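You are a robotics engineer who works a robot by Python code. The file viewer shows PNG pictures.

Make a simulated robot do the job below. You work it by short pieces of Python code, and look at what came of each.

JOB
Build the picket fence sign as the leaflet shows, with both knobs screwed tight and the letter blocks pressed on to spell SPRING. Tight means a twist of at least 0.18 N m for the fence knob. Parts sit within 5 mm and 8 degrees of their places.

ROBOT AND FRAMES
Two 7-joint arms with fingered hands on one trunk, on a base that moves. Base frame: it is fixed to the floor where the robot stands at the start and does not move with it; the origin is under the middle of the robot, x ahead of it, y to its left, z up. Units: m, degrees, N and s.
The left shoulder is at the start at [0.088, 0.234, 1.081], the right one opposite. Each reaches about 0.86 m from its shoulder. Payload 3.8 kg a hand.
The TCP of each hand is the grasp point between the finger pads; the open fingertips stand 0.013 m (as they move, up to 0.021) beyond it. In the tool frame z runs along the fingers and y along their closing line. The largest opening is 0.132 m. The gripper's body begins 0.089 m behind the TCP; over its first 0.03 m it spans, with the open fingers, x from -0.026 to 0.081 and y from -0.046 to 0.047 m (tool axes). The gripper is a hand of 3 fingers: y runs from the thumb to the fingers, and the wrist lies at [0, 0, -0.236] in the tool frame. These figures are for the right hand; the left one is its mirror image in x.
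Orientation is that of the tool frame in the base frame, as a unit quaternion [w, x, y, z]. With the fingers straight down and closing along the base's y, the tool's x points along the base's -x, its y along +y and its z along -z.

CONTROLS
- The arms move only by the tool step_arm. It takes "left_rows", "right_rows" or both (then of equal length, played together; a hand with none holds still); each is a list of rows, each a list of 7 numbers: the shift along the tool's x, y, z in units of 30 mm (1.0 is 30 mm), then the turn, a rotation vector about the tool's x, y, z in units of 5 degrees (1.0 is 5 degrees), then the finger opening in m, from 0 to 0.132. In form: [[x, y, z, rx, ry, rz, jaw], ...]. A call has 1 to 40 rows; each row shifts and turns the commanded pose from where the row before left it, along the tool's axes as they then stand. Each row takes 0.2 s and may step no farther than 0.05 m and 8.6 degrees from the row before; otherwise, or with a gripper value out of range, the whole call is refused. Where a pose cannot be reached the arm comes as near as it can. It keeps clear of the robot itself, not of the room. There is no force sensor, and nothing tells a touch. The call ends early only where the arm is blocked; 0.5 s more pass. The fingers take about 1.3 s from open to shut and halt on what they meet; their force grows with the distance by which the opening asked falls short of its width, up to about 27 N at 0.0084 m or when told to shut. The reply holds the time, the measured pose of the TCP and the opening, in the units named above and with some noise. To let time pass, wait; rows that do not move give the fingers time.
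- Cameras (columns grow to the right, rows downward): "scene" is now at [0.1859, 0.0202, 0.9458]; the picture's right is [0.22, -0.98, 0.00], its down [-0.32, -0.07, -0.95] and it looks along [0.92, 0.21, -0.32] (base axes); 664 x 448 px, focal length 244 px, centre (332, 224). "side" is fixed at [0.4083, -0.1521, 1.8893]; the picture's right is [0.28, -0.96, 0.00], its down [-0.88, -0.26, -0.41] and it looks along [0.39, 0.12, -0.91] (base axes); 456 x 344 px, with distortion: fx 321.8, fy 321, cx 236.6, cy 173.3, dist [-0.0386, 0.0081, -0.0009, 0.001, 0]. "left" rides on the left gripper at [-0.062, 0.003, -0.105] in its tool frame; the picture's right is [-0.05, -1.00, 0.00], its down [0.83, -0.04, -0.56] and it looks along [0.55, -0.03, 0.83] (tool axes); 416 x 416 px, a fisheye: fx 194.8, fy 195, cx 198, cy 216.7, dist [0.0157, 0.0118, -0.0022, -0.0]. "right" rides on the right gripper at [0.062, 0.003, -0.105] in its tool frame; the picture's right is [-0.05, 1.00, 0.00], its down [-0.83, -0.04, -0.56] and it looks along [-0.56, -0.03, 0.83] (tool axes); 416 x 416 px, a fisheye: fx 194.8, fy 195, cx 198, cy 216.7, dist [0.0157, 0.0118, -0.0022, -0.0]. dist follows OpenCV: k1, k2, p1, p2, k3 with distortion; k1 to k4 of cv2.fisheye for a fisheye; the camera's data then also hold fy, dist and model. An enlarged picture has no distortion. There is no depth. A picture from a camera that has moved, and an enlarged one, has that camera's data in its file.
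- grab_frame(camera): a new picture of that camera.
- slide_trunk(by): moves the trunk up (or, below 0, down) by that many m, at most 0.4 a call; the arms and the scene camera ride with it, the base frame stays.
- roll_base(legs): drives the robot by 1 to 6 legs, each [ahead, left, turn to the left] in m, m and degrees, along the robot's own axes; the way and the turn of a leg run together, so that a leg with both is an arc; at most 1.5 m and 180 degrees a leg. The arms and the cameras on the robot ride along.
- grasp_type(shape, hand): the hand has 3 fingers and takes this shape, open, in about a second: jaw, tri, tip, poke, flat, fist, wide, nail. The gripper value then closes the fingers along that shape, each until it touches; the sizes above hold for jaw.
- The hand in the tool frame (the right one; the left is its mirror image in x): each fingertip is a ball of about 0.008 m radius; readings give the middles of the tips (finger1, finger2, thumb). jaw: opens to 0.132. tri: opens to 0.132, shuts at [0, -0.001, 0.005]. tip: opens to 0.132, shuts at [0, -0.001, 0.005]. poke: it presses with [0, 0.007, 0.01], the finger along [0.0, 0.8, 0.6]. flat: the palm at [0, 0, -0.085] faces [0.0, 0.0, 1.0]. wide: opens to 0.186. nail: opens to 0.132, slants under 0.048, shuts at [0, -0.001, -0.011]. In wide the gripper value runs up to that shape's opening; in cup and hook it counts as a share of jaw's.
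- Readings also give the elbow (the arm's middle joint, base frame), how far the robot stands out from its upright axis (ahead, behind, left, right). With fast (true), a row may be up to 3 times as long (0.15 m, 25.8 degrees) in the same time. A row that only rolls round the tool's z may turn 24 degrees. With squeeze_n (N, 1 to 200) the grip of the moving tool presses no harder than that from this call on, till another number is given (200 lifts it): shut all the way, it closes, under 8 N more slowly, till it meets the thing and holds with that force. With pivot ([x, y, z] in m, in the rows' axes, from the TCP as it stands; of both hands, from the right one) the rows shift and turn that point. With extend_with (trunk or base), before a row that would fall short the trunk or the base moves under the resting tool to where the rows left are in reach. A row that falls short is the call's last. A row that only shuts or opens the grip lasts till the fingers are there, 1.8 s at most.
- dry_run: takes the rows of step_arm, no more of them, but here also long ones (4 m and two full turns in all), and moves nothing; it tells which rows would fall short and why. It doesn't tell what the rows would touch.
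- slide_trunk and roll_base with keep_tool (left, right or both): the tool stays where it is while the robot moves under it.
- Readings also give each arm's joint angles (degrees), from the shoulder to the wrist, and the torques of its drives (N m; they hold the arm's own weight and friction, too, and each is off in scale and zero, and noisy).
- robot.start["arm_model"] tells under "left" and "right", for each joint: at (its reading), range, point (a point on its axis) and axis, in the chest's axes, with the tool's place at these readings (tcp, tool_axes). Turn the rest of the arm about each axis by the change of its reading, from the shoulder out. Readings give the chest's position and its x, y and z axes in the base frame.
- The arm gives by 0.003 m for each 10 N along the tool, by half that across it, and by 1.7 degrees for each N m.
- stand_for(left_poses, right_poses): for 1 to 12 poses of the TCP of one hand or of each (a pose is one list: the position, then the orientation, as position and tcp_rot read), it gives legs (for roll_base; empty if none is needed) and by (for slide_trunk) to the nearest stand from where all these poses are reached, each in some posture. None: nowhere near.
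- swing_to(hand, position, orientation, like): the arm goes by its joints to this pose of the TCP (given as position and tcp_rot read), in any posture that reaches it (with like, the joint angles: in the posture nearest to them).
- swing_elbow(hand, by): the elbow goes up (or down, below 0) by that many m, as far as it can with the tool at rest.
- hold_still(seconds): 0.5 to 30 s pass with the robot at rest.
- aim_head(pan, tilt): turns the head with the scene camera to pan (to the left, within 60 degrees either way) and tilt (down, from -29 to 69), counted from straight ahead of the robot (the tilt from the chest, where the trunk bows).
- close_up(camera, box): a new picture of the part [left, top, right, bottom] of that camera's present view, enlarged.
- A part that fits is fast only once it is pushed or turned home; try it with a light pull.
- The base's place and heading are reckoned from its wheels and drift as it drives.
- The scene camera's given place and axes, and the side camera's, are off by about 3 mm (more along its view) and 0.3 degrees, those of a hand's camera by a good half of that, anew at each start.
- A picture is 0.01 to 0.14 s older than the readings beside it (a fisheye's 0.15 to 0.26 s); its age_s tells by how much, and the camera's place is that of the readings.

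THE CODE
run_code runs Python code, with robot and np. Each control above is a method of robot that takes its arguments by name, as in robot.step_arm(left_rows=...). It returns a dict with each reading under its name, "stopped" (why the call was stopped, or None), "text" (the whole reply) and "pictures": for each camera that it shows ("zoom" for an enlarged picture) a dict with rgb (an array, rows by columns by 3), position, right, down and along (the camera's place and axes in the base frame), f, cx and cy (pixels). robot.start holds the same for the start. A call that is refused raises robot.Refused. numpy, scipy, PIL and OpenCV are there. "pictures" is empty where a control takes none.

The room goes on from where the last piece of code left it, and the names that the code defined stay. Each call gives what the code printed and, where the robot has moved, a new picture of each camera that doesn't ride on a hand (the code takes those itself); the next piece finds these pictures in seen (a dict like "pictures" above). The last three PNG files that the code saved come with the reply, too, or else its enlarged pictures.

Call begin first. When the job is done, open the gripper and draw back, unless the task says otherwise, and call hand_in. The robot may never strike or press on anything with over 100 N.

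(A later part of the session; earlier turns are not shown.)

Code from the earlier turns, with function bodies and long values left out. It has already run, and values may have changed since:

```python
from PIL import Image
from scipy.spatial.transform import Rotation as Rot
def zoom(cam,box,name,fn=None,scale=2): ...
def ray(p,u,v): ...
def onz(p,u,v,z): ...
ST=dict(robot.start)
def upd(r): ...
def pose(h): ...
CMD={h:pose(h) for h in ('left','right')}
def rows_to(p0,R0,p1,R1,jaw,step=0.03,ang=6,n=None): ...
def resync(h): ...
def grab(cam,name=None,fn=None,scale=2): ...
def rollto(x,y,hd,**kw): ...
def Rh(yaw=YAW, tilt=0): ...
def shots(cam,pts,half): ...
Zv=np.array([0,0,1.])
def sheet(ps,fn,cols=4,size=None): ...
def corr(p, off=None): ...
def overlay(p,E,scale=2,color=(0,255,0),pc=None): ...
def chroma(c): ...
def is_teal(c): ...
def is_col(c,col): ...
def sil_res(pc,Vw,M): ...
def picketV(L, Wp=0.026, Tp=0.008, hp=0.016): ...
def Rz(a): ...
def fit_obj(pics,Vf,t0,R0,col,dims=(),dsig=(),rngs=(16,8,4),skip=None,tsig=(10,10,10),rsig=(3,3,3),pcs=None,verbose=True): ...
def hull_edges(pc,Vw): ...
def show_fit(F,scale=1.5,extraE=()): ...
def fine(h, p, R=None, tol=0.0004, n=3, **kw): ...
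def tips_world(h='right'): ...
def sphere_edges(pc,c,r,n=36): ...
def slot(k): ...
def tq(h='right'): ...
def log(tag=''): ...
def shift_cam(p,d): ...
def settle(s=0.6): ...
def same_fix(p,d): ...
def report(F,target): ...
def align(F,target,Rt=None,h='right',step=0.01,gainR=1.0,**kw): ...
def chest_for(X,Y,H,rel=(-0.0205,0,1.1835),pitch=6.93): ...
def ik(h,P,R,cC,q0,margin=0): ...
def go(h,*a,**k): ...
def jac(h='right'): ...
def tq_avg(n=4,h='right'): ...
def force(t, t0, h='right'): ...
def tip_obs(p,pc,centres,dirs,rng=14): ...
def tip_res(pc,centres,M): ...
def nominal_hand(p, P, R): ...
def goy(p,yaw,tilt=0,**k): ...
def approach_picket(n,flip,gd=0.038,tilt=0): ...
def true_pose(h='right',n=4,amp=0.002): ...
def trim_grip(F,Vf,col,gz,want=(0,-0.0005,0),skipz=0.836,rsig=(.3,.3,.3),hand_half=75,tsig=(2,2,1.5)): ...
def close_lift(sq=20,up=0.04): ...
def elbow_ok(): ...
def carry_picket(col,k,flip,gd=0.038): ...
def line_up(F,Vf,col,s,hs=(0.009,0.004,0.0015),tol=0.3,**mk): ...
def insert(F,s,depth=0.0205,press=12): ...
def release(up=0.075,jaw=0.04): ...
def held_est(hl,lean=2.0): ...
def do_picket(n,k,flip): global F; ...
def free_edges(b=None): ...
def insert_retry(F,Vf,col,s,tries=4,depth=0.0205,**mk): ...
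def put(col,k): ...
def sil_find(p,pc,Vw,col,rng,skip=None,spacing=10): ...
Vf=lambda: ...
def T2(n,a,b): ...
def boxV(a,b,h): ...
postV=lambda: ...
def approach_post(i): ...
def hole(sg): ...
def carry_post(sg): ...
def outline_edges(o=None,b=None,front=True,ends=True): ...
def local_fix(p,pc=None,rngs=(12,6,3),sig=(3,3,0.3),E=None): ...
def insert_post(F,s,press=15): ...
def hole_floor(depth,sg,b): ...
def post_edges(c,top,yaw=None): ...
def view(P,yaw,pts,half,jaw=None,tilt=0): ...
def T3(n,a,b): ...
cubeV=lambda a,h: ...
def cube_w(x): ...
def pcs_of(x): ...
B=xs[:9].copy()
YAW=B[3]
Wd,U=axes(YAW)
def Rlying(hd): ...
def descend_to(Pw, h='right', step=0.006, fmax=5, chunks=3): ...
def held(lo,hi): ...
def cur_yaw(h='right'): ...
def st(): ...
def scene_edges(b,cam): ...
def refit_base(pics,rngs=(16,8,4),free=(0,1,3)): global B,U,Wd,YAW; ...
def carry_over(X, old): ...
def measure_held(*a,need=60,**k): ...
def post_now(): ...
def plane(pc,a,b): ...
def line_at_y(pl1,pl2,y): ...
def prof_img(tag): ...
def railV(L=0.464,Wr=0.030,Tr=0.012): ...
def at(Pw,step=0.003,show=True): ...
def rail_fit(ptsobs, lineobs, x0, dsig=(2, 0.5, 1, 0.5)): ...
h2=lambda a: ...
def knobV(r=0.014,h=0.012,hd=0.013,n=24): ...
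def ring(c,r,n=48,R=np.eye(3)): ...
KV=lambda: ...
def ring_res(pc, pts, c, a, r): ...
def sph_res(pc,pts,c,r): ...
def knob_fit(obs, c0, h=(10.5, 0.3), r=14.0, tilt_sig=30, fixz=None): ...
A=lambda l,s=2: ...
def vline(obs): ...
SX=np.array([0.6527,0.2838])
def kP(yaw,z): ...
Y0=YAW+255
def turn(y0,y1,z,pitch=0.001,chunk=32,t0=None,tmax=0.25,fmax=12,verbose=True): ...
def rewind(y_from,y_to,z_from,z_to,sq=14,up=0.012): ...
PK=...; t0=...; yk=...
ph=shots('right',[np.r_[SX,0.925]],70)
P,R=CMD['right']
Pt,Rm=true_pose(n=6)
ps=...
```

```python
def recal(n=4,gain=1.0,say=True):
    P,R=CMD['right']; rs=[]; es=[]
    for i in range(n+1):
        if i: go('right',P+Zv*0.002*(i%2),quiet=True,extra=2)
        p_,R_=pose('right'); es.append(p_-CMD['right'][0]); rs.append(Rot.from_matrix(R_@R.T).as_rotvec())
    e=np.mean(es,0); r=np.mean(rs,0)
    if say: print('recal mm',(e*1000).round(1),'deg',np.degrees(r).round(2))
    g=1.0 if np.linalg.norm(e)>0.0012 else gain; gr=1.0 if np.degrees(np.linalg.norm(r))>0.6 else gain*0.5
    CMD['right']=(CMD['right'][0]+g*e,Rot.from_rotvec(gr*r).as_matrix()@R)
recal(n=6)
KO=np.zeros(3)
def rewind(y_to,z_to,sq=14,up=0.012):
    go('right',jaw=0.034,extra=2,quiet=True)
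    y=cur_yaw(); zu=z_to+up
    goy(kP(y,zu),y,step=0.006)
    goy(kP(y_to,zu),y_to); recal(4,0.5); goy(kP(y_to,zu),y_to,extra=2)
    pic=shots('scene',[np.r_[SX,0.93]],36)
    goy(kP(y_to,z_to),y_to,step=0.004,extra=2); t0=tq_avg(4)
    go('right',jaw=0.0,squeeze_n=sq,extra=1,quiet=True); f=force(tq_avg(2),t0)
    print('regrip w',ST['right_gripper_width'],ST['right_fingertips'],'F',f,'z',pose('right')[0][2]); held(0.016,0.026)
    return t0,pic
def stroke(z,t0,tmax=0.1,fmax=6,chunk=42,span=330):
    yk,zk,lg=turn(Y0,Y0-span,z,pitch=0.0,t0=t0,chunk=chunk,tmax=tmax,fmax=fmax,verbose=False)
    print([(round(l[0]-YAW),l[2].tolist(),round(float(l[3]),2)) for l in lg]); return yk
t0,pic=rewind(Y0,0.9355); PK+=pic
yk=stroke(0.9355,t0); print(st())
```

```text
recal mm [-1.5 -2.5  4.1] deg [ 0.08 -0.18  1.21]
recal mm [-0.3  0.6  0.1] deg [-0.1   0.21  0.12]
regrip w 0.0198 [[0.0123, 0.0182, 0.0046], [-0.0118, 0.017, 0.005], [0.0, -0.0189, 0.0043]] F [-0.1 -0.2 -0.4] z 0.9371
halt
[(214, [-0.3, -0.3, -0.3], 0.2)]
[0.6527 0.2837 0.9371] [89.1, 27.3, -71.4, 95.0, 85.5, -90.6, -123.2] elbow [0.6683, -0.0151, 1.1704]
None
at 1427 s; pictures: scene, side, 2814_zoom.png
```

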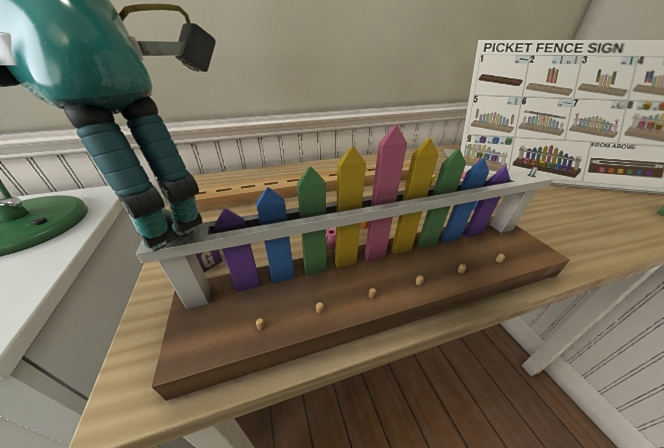

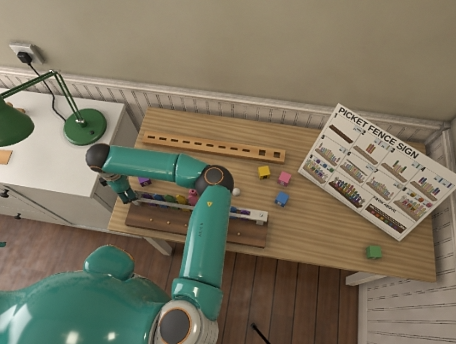

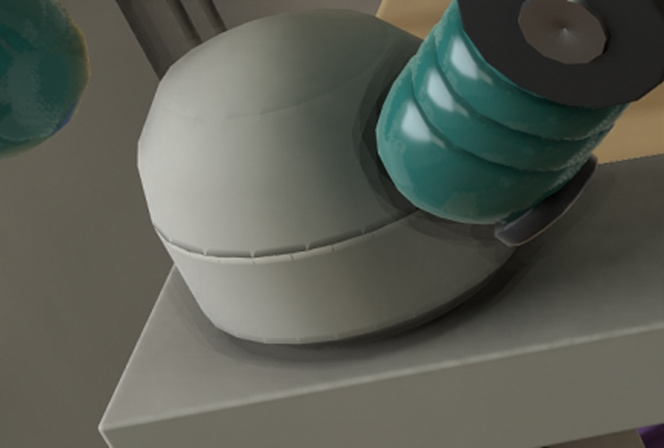

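```python
print(tq_avg(6)[6]-t0[6])
go('right',jaw=0.036,extra=2,quiet=True); print(tq_avg(6)[6]-t0[6])
y=cur_yaw(); goy(kP(y,0.965),y,step=0.008)
go('right',jaw=0.07,extra=2,quiet=True)
Kn=np.r_[SX,0.93]
pv=[]
pv+=view(np.r_[SX,0.97]+U*0.06,YAW,[Kn],40)
ps=shots('scene',[Kn],36)
pv+=view(np.r_[SX,0.97]-Wd*0.06,YAW+90,[Kn],40)
pv+=view(np.r_[SX,0.97]+Wd*0.06,YAW-80,[Kn],40)
sheet(pv+ps,'a.png',2); print(st())
```

```text
0.2175
-0.019166666666666665
[0.7128 0.2918 0.9705] [90.3, 25.2, -65.5, 81.3, 85.1, -95.8, 159.0] elbow [0.6666, -0.0038, 1.1796]
None
at 1455 s; pictures: scene, side, a.png
```

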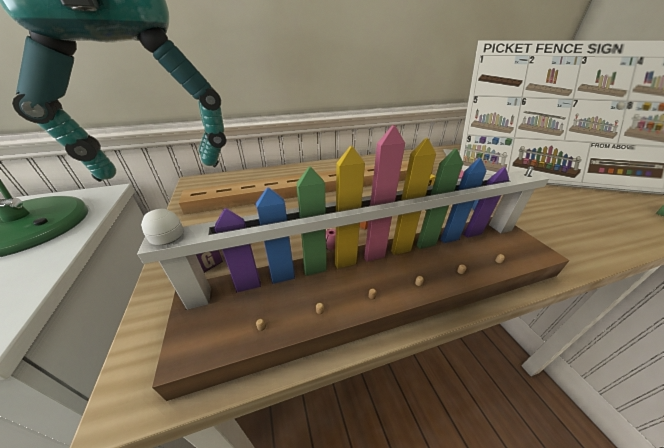

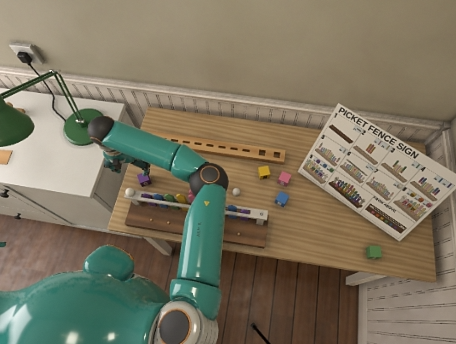

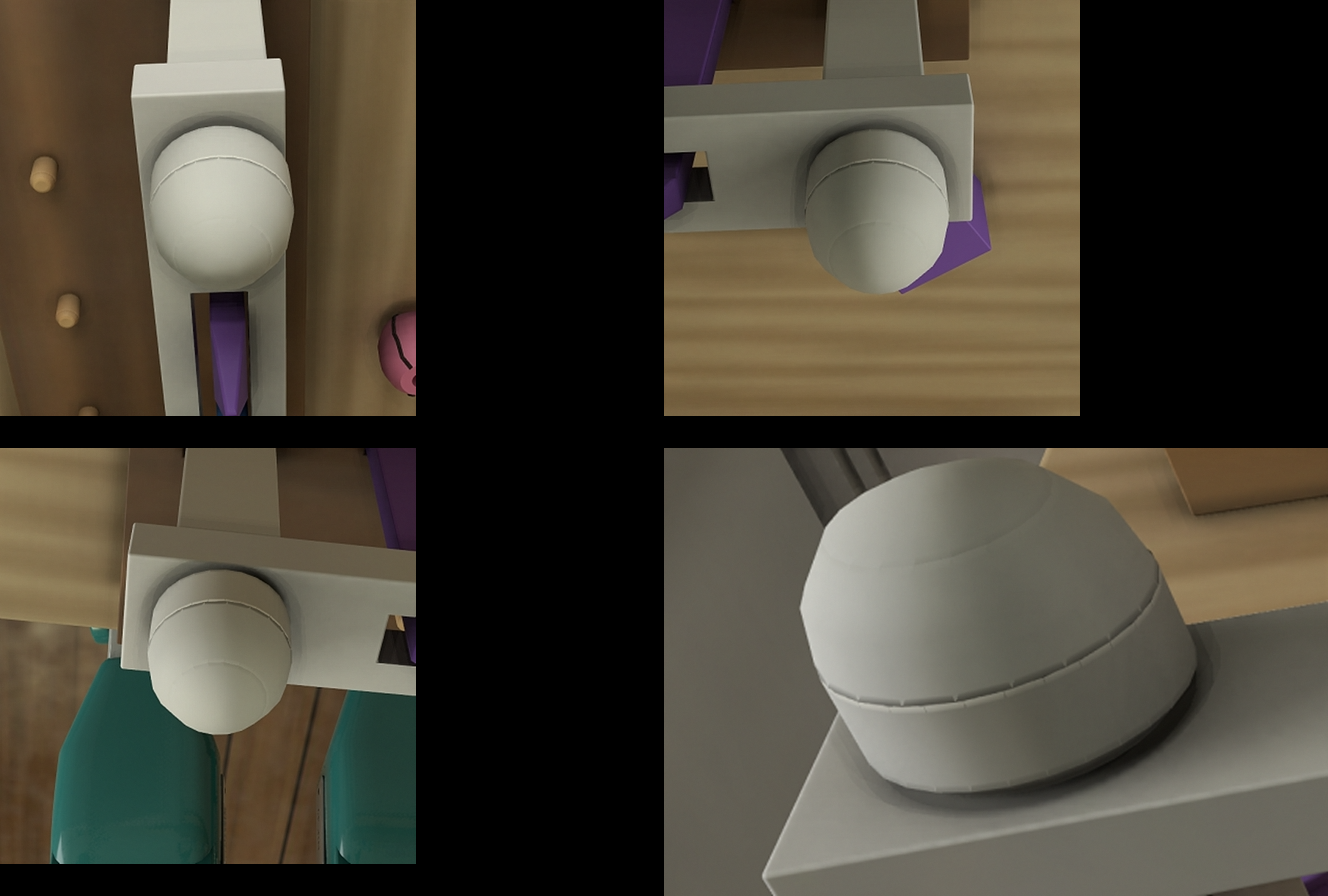

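```python
sheet([Image.fromarray(p['rgb']).crop((100,50,330,230)).resize((920,720),Image.LANCZOS) for p in pv[1:]],'a.png',2)
zr=0.920; tot=0; tn=0
for p,(u,v1,v2) in zip(pv[1:],[(212,106,129),(222,112,122)]):
    pc=corr(p); a=onz(pc,u,v1,zr); b=onz(pc,u,v2,zr); o,d=ray(pc,u,v2); print(a,b,(b-a)@Wd*1000, (d@Wd)/d[2]); tot+=abs((b-a)@Wd*1000); tn+=abs((d@Wd)/d[2])
print('gap',(tot-1.5)/tn)
```

```text
[0.6364 0.2807 0.92  ] [0.6418 0.2812 0.92  ] 5.451802674021122 -0.7083359124819145
[0.6676 0.2868 0.92  ] [0.6653 0.2862 0.92  ] -2.3761578679913518 0.7009103867429788
gap 4.490315529296013
at 1455 s; pictures: a.png
```

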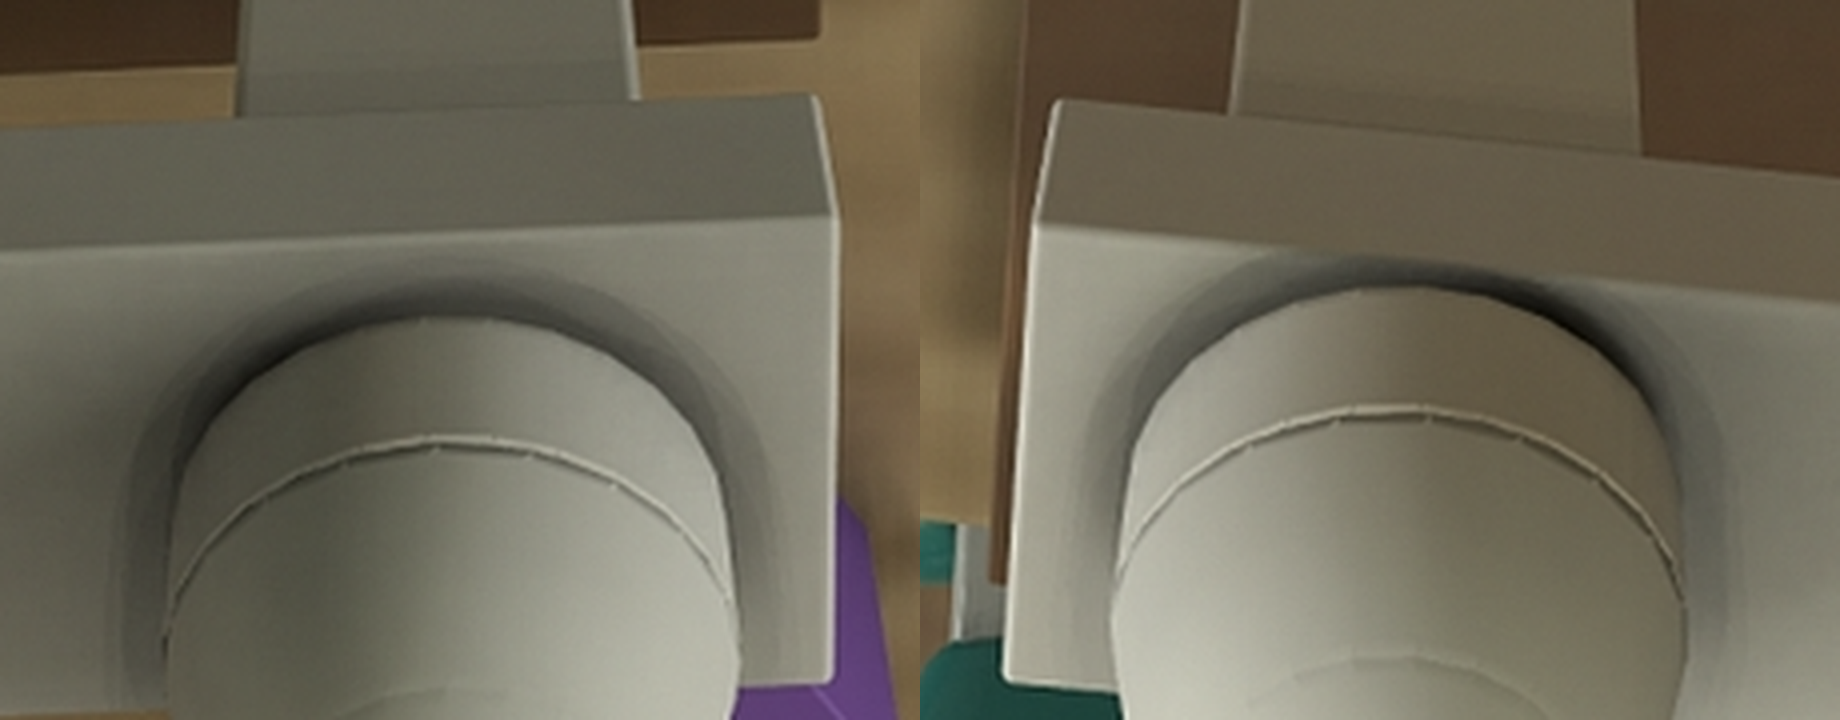

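```python
goy(kP(YAW,0.97),YAW,jaw=0.034)
Yt=YAW+20
t0,pic=rewind(Yt,0.935,sq=21)
t0[6]=tq_avg(8)[6]*0.5+t0[6]*0.5
y=Yt; pb0=shots('scene',[hole(-1)+Zv*0.03],60)
for i in range(16):
    y-=4; goy(kP(y,0.935),y,extra=2); t=tq_avg(4); print(round(y-Yt),force(t,t0),round(t[6]-t0[6],3),ST['right_gripper_width'])
    if t[6]-t0[6]>0.29: break
pb1=shots('scene',[hole(-1)+Zv*0.03],60)
sheet(pb0+pb1,'a.png',2)
```

```text
recal mm [ 0.7 -0.1  1.5] deg [-0.04 -0.24  0.07]
regrip w 0.0188 [[0.0109, 0.0151, 0.005], [-0.0119, 0.0164, 0.0049], [-0.0006, -0.0188, 0.0042]] F [-0.1  0.2  0.7] z 0.9333
-4 [-0.5 -0.5  0.5] 0.151 0.0189
-8 [-0.3 -0.4  0.3] 0.181 0.0189
-12 [ 0.1 -3.2 -0.3] 0.169 0.0188
-16 [-0.1 -4.1  0.9] 0.231 0.0185
-20 [-0.1 -4.7  0.6] 0.274 0.0184
-24 [ 0.  -4.4 -1. ] 0.276 0.0184
-28 [-0.6 -3.9  0.1] 0.266 0.0185
-32 [-0.5 -3.9  0.6] 0.299 0.0185
at 1486 s; pictures: scene, side, a.png
```

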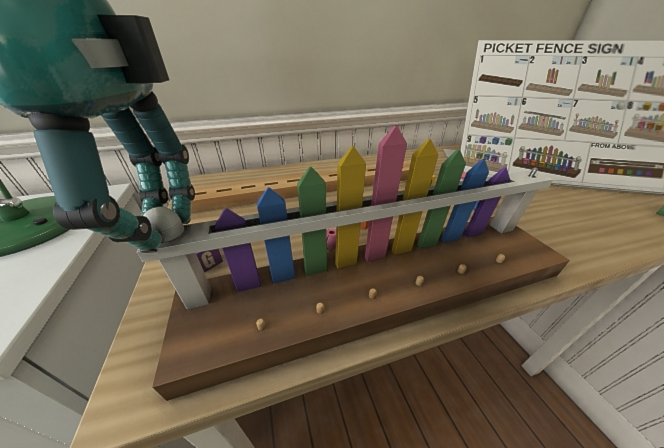

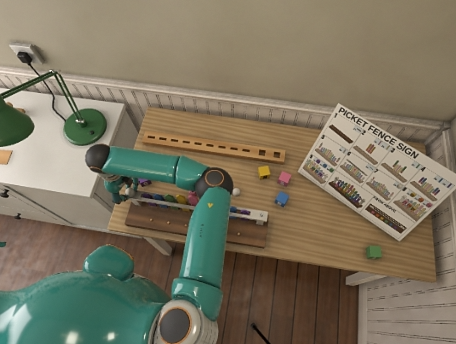

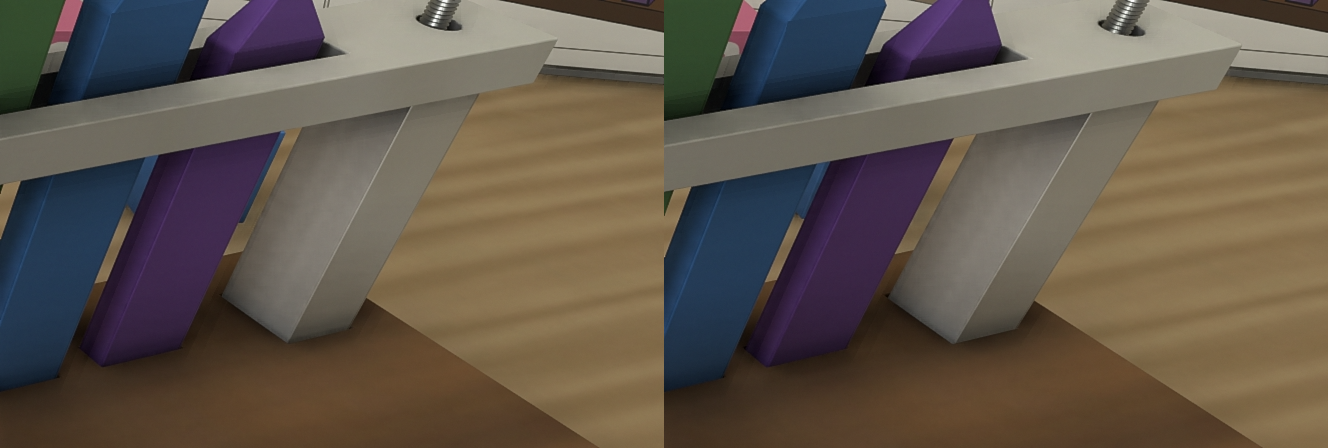

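```python
print(tq_avg(8)[6]-t0[6])
goy(kP(y+1.5,0.935),y+1.5,extra=1)
go('right',jaw=0.036,extra=2,quiet=True); print(tq_avg(8)[6]-t0[6])
y=cur_yaw(); goy(kP(y,0.97),y,step=0.008); goy(kP(YAW,1.03),YAW)
upd(robot.aim_head(pan=-45,tilt=28)); settle(0.6)
p=grab('scene',fn='a.png',scale=2)
```

```text
0.2775
-0.021250000000000005
at 1497 s; pictures: scene, side, a.png
```

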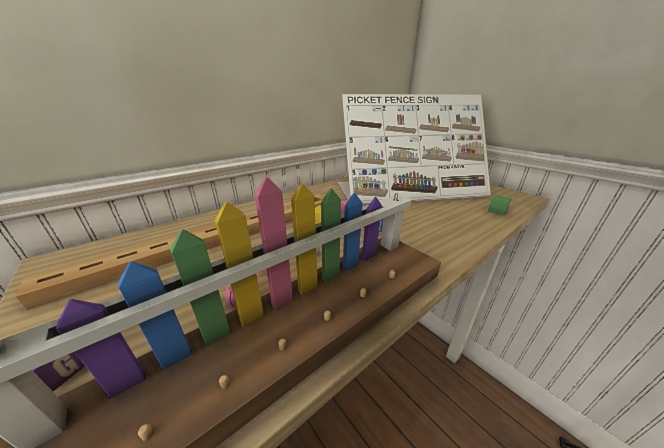

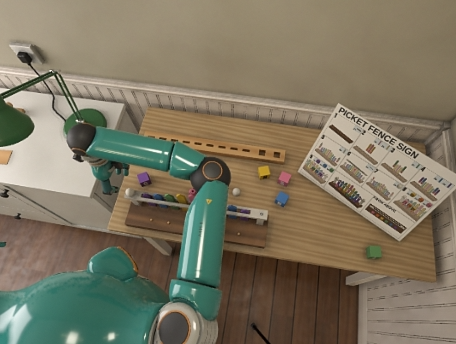

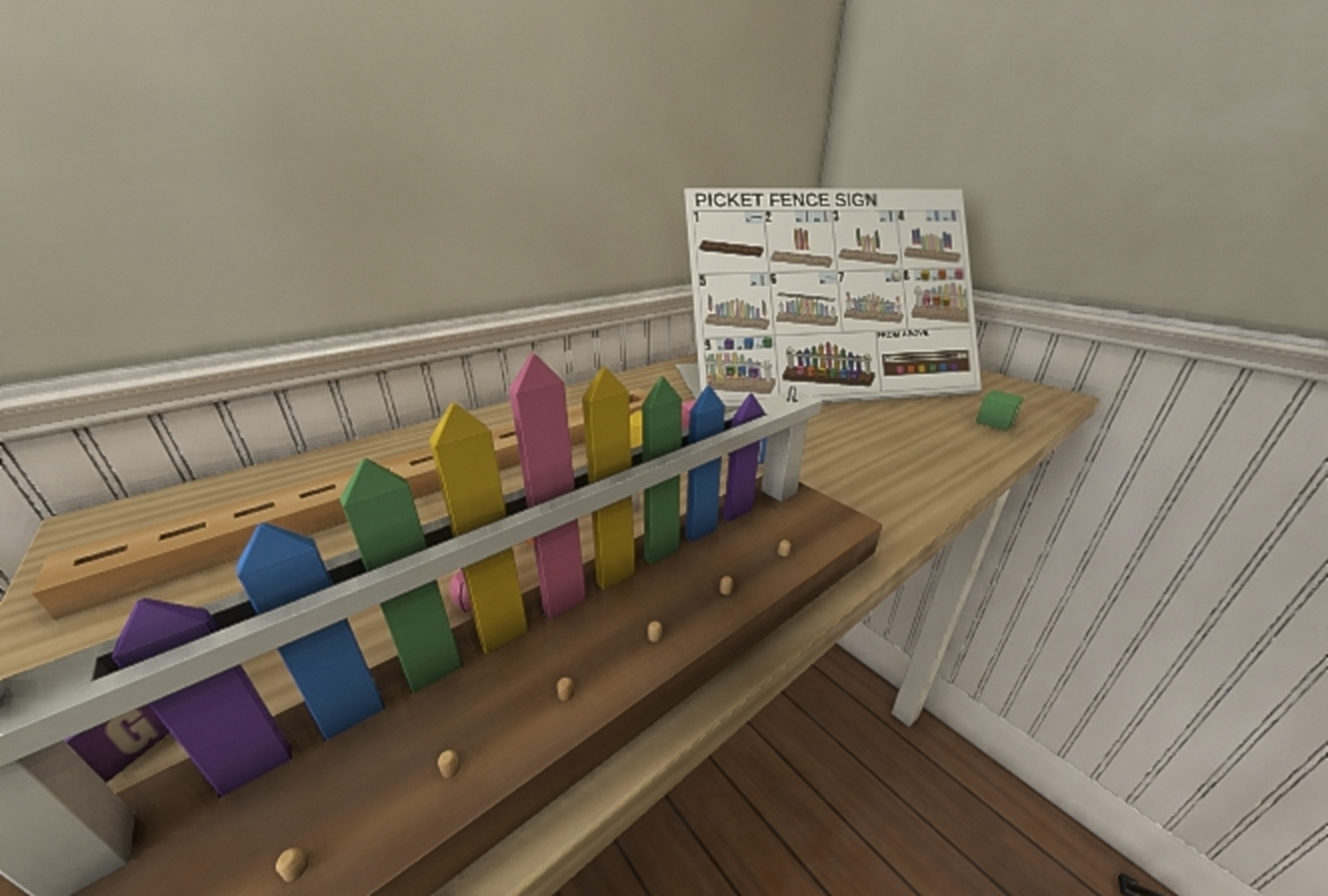

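```python
a=zoom('scene',[348,133,424,184],'l1',fn='a.png',scale=2)
b=zoom('scene',[415,130,491,181],'l2',fn='b.png',scale=2)
c=zoom('scene',[350,155,446,205],'l3',fn='c.png',scale=2)
```

```text
at 1497 s; pictures: a.png, b.png, c.png
```

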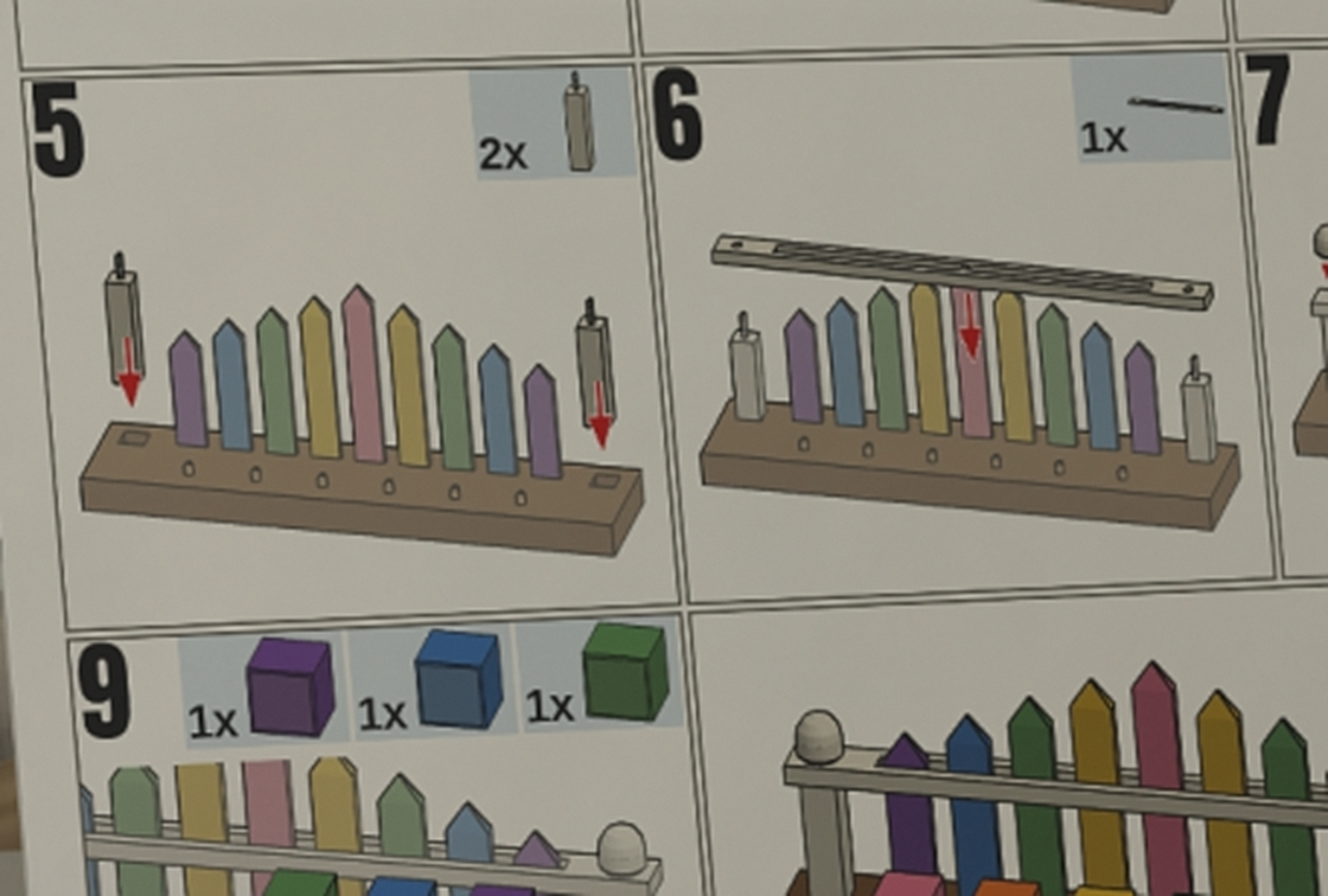

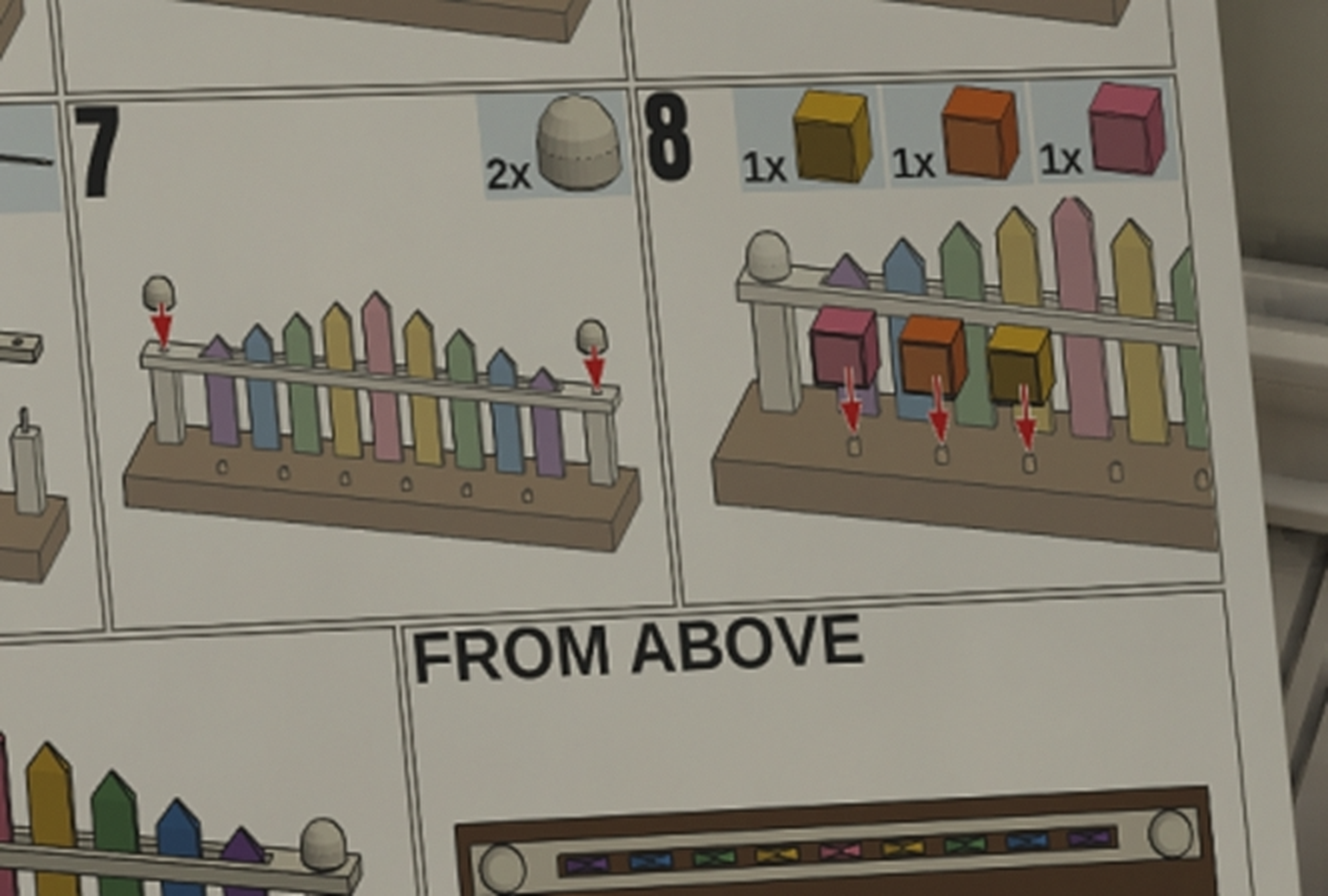

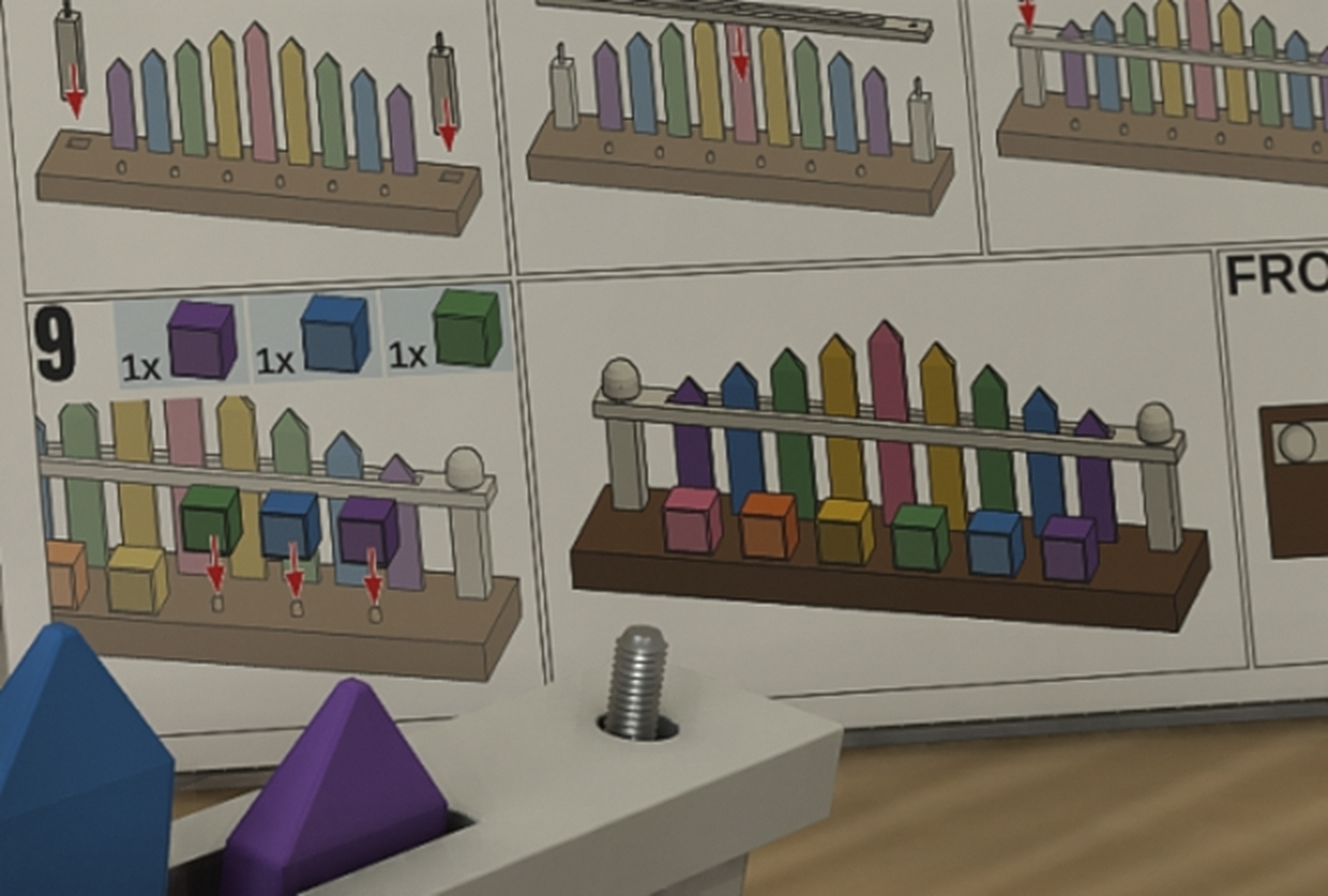

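```python
goy([0.66,0.22,1.08],YAW)
upd(robot.swing_elbow(hand='right',by=0.05)); resync('right'); print(st())
rollto(0.20,0.13,5); print(ST['robot x, y, heading']); print(st())
upd(robot.aim_head(pan=-12,tilt=36)); settle(0.7)
```

```text
[0.6599 0.2204 1.079 ] [108.9, 44.6, -75.8, 102.3, 108.5, -89.9, 87.0] elbow [0.6554, -0.0761, 1.3069]
None
robot [0.2035, 0.1308, 4.8]
[0.2035, 0.1308, 4.8]
[0.5972 0.1313 1.0798] [108.9, 44.6, -75.7, 102.3, 108.4, -90.0, 87.0] elbow [0.5471, -0.164, 1.3067]
None
at 1503 s; pictures: scene, side
```

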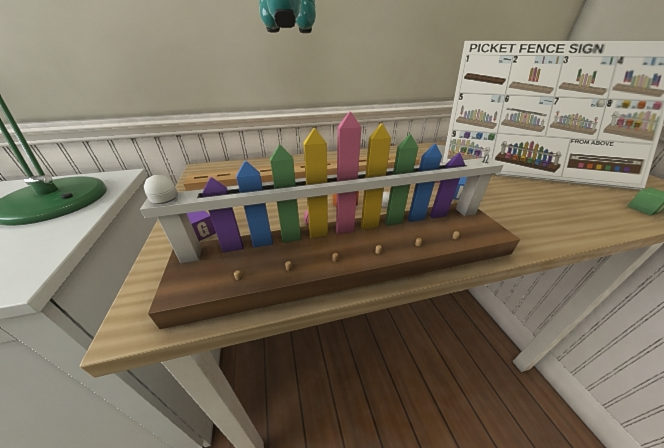

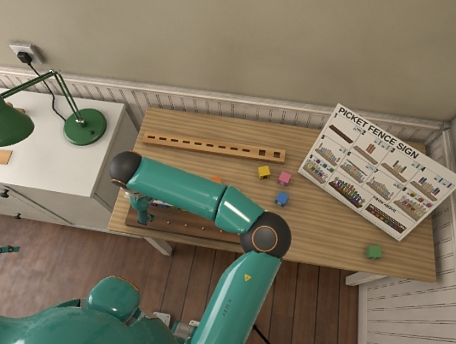

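```python
ps=shots('scene',[hole(1)-Wd*0.04,slot(0)-Wd*0.04,hole(-1)-Wd*0.04],80); Bo=refit_base(ps,free=(0,1,2,3))
SXL=carry_over(np.r_[SX,0.92],Bo)
K2=carry_over([0.796,-0.029,0.803],Bo)
goy([0.78,0.0,1.08],YAW); settle(0.7); print(st())
p=grab('right',fn='a.png',scale=2.5)
sheet([overlay(q,scene_edges(B,corr(q)['position']),1) for q in ps],'b.png',2)
```

```text
base [683.08  72.55 834.98   7.66] moved [ 1.31  0.05 -0.1  -0.03] n 236 med 0.034
[0.7804 0.0013 1.0809] [102.9, 47.4, -77.3, 65.3, 101.7, -96.0, 37.5] elbow [0.5516, -0.186, 1.2774]
None
at 1507 s; pictures: scene, side, a.png, b.png
```

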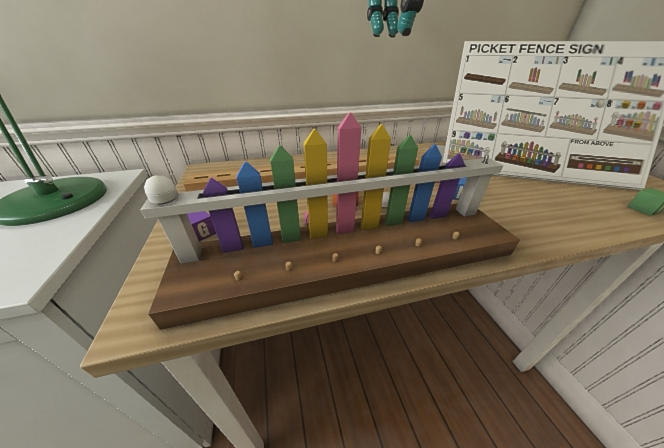

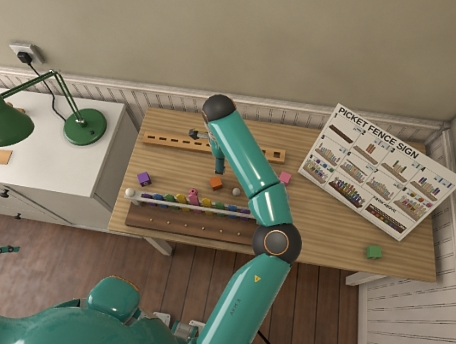

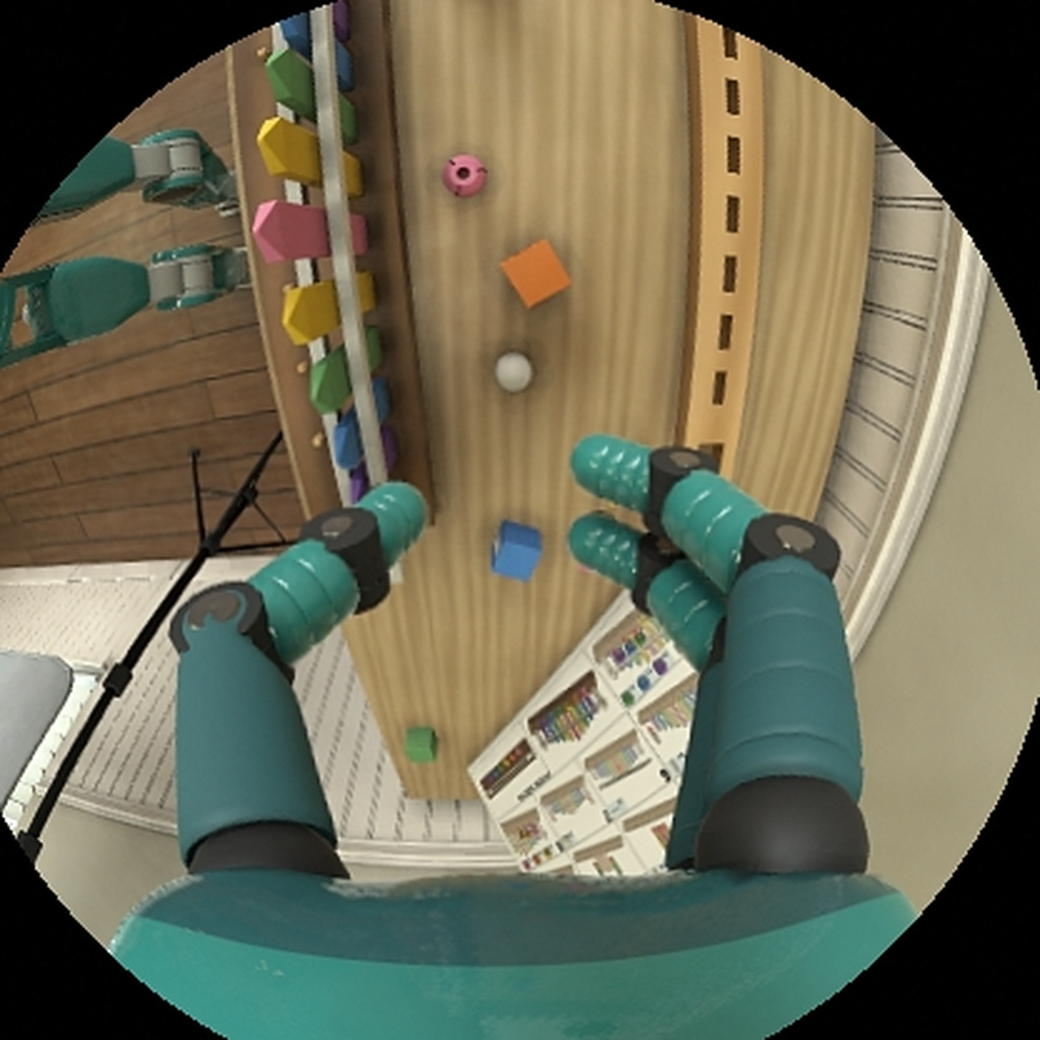

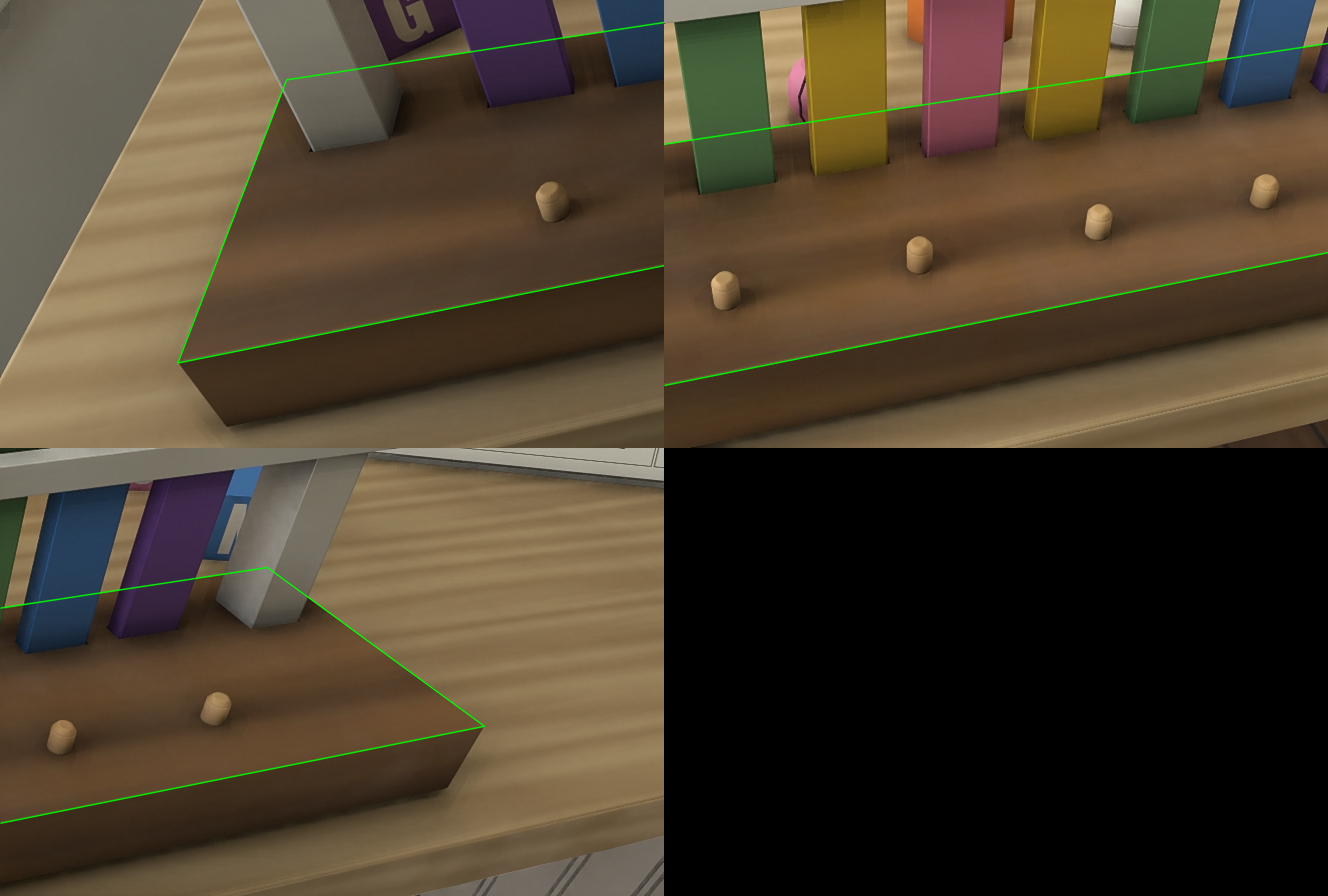

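```python
K2[2]=0.8048
pk=[]
pk+=view([K2[0]+0.005,K2[1]-0.03,0.96],YAW,[K2+Zv*0.012],30,jaw=0.06)
pk+=view([K2[0],K2[1]+0.05,0.93],YAW,[K2+Zv*0.012],30)
pk+=view([K2[0]+0.02,K2[1],0.96],YAW-70,[K2+Zv*0.012],30)
print(st())
Fk=fit_obj(pk,KV,K2,np.eye(3),'white',rngs=(40,16,8,4),tsig=(10,10,3),rsig=(.01,.01,.01))
print(Fk['t']); sheet(show_fit(Fk,1.0),'a.png',3)
```

```text
[ 0.8181 -0.0281  0.9605] [93.0, 43.6, -81.1, 56.8, 97.7, -85.0, 99.1] elbow [0.563, -0.1867, 1.2167]
None
fit d [ 1.49  1.29 -0.93  0.    0.   -0.  ] n/med [(56, 0.53), (71, 0.16), (57, 0.54)]
[ 0.7987 -0.0277  0.8039]
at 1518 s; pictures: scene, side, a.png
```

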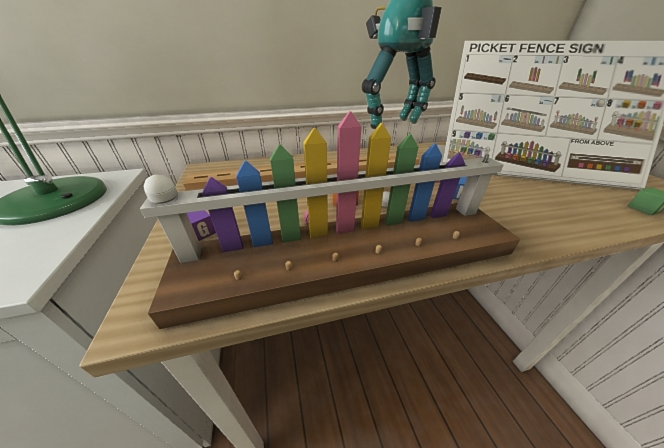

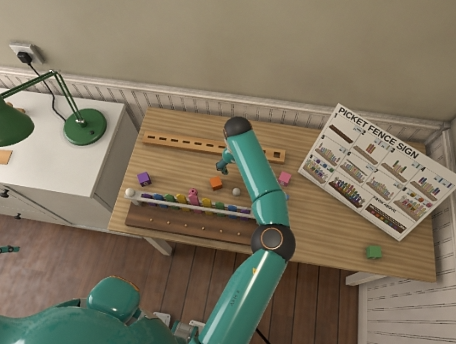

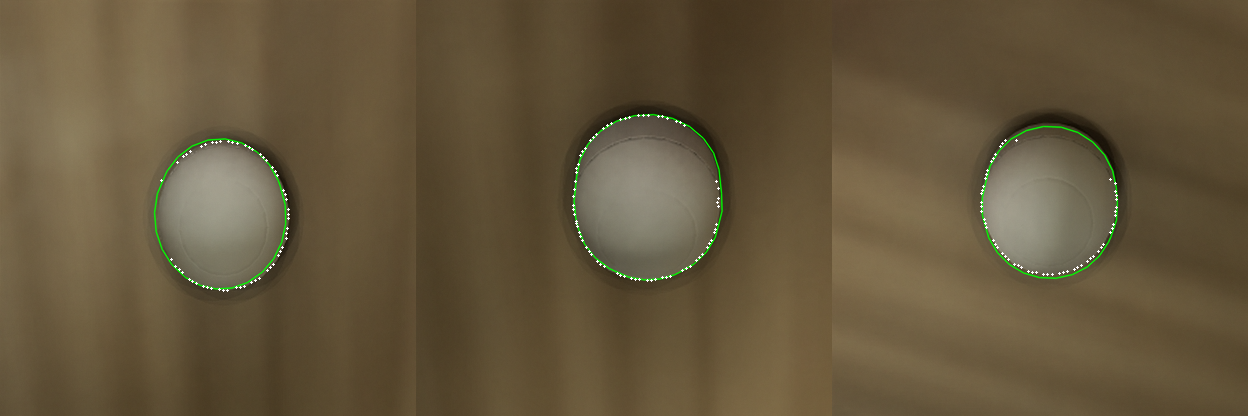

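```python
K2=Fk['t'].copy(); Pg=K2-Wd*0.001
goy([Pg[0],Pg[1],0.90],YAW,jaw=0.042); recal(4)
goy([Pg[0],Pg[1],0.85],YAW,step=0.015)
ok=descend_to([Pg[0],Pg[1],0.817]); print(ok); assert ok
Pt,Rt_=true_pose(n=2)
ph=[nominal_hand(p,Pt,Rt_) for p in shots('right',[K2+Zv*0.01],50)]
F1=fit_obj(ph,KV,K2,np.eye(3),'white',rngs=(30,16,8,4),tsig=(10,10,1),rsig=(.01,.01,.01))
d=(F1['t']-Pt)@Rt_; print(d)
sheet(show_fit(F1,1.5),'a.png',2); print(st())
```

```text
recal mm [1.2 0.6 0.5] deg [ 0.19 -0.13  0.09]
z 0.8341 force [-0.1 -0.1  0.4]
z 0.8226 force [-0.  -0.2  0.4]
z 0.817 force [-0.1 -0.1 -0.5]
True
fit d [ 0.47 -0.79 -0.42  0.    0.    0.  ] n/med [(86, 0.07)]
[-0.0016  0.0032  0.0139]
[ 0.7954 -0.0264  0.8171] [80.6, 39.8, -83.9, 58.1, 91.9, -71.9, 31.6] elbow [0.5541, -0.1869, 1.1425]
None
at 1534 s; pictures: scene, side, a.png
```

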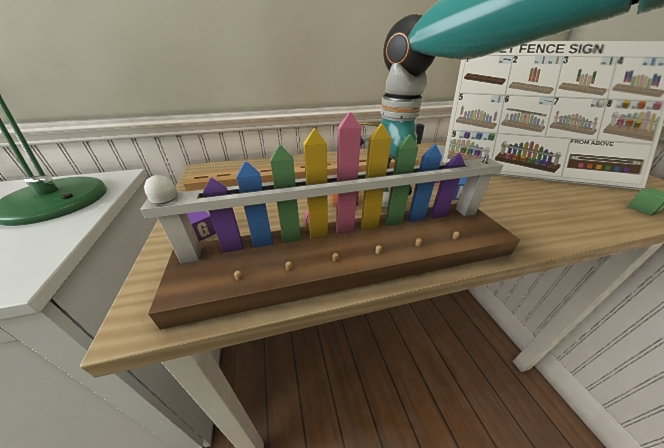

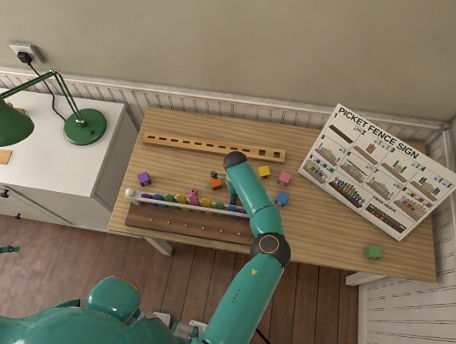

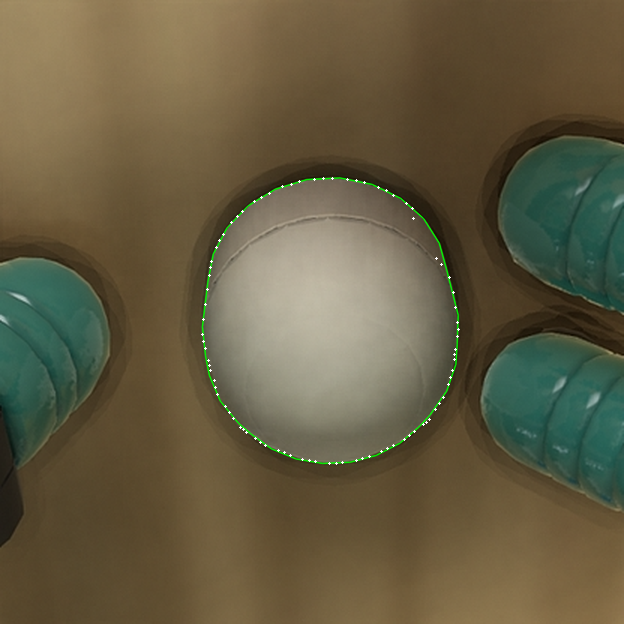

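```python
go('right',CMD['right'][0]+Rt_@np.array([-0.0016,0.0022,0.0005]),quiet=True,extra=3)
go('right',jaw=0.0,squeeze_n=7,extra=2,quiet=True); print(ST['right_gripper_width'],ST['right_fingertips'])
close_lift(sq=18,up=0.03); held(0.016,0.026)
P=CMD['right'][0]; go('right',[P[0],P[1],0.99],step=0.015,quiet=True); held(0.016,0.026)
settle(0.7); Pt,Rt_=true_pose(n=2)
Kh=Pt+Rt_@np.array([0,0.001,0.012])
ph=[nominal_hand(p,Pt,Rt_) for p in shots('right',[Kh+Zv*0.01],40)]
Fh=fit_obj(ph,KV,Kh,np.eye(3),'white',rngs=(30,16,8,4),tsig=(10,10,10),rsig=(20,20,.01))
print((Fh['t']-Pt)@Rt_, Fh['R'][:,2]@Rt_, ST['right_fingertips'])
E=ring(Fh['t'],0.014,R=Fh['R'])+ring(Fh['t']+Fh['R'][:,2]*0.0105,0.014,R=Fh['R'])
ps=shots('scene',[Kh+Zv*0.01],24)
sheet(show_fit(Fh,1.5)+[overlay(ph[0],E,1.5),overlay(ps[0],E,1),ps[0]],'a.png',2)
```

```text
0.0202 [[0.0123, 0.0187, 0.0059], [-0.0128, 0.0191, 0.0058], [0.0004, -0.0181, 0.0044]]
shut at 0.0194 [[0.0113, 0.0192, 0.005], [-0.0118, 0.0183, 0.0054], [-0.0004, -0.017, 0.0047]]
pull force [ 0.2  0.2 -0.5]
fit d [ 1.18  0.37 -0.2  -4.18  0.86  0.  ] n/med [(55, 0.05)]
[0.0002 0.0022 0.0122] [ 0.0658  0.0286 -0.9974] [[0.0113, 0.0192, 0.005], [-0.0118, 0.0183, 0.0054], [-0.0004, -0.017, 0.0047]]
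at 1545 s; pictures: scene, side, a.png
```

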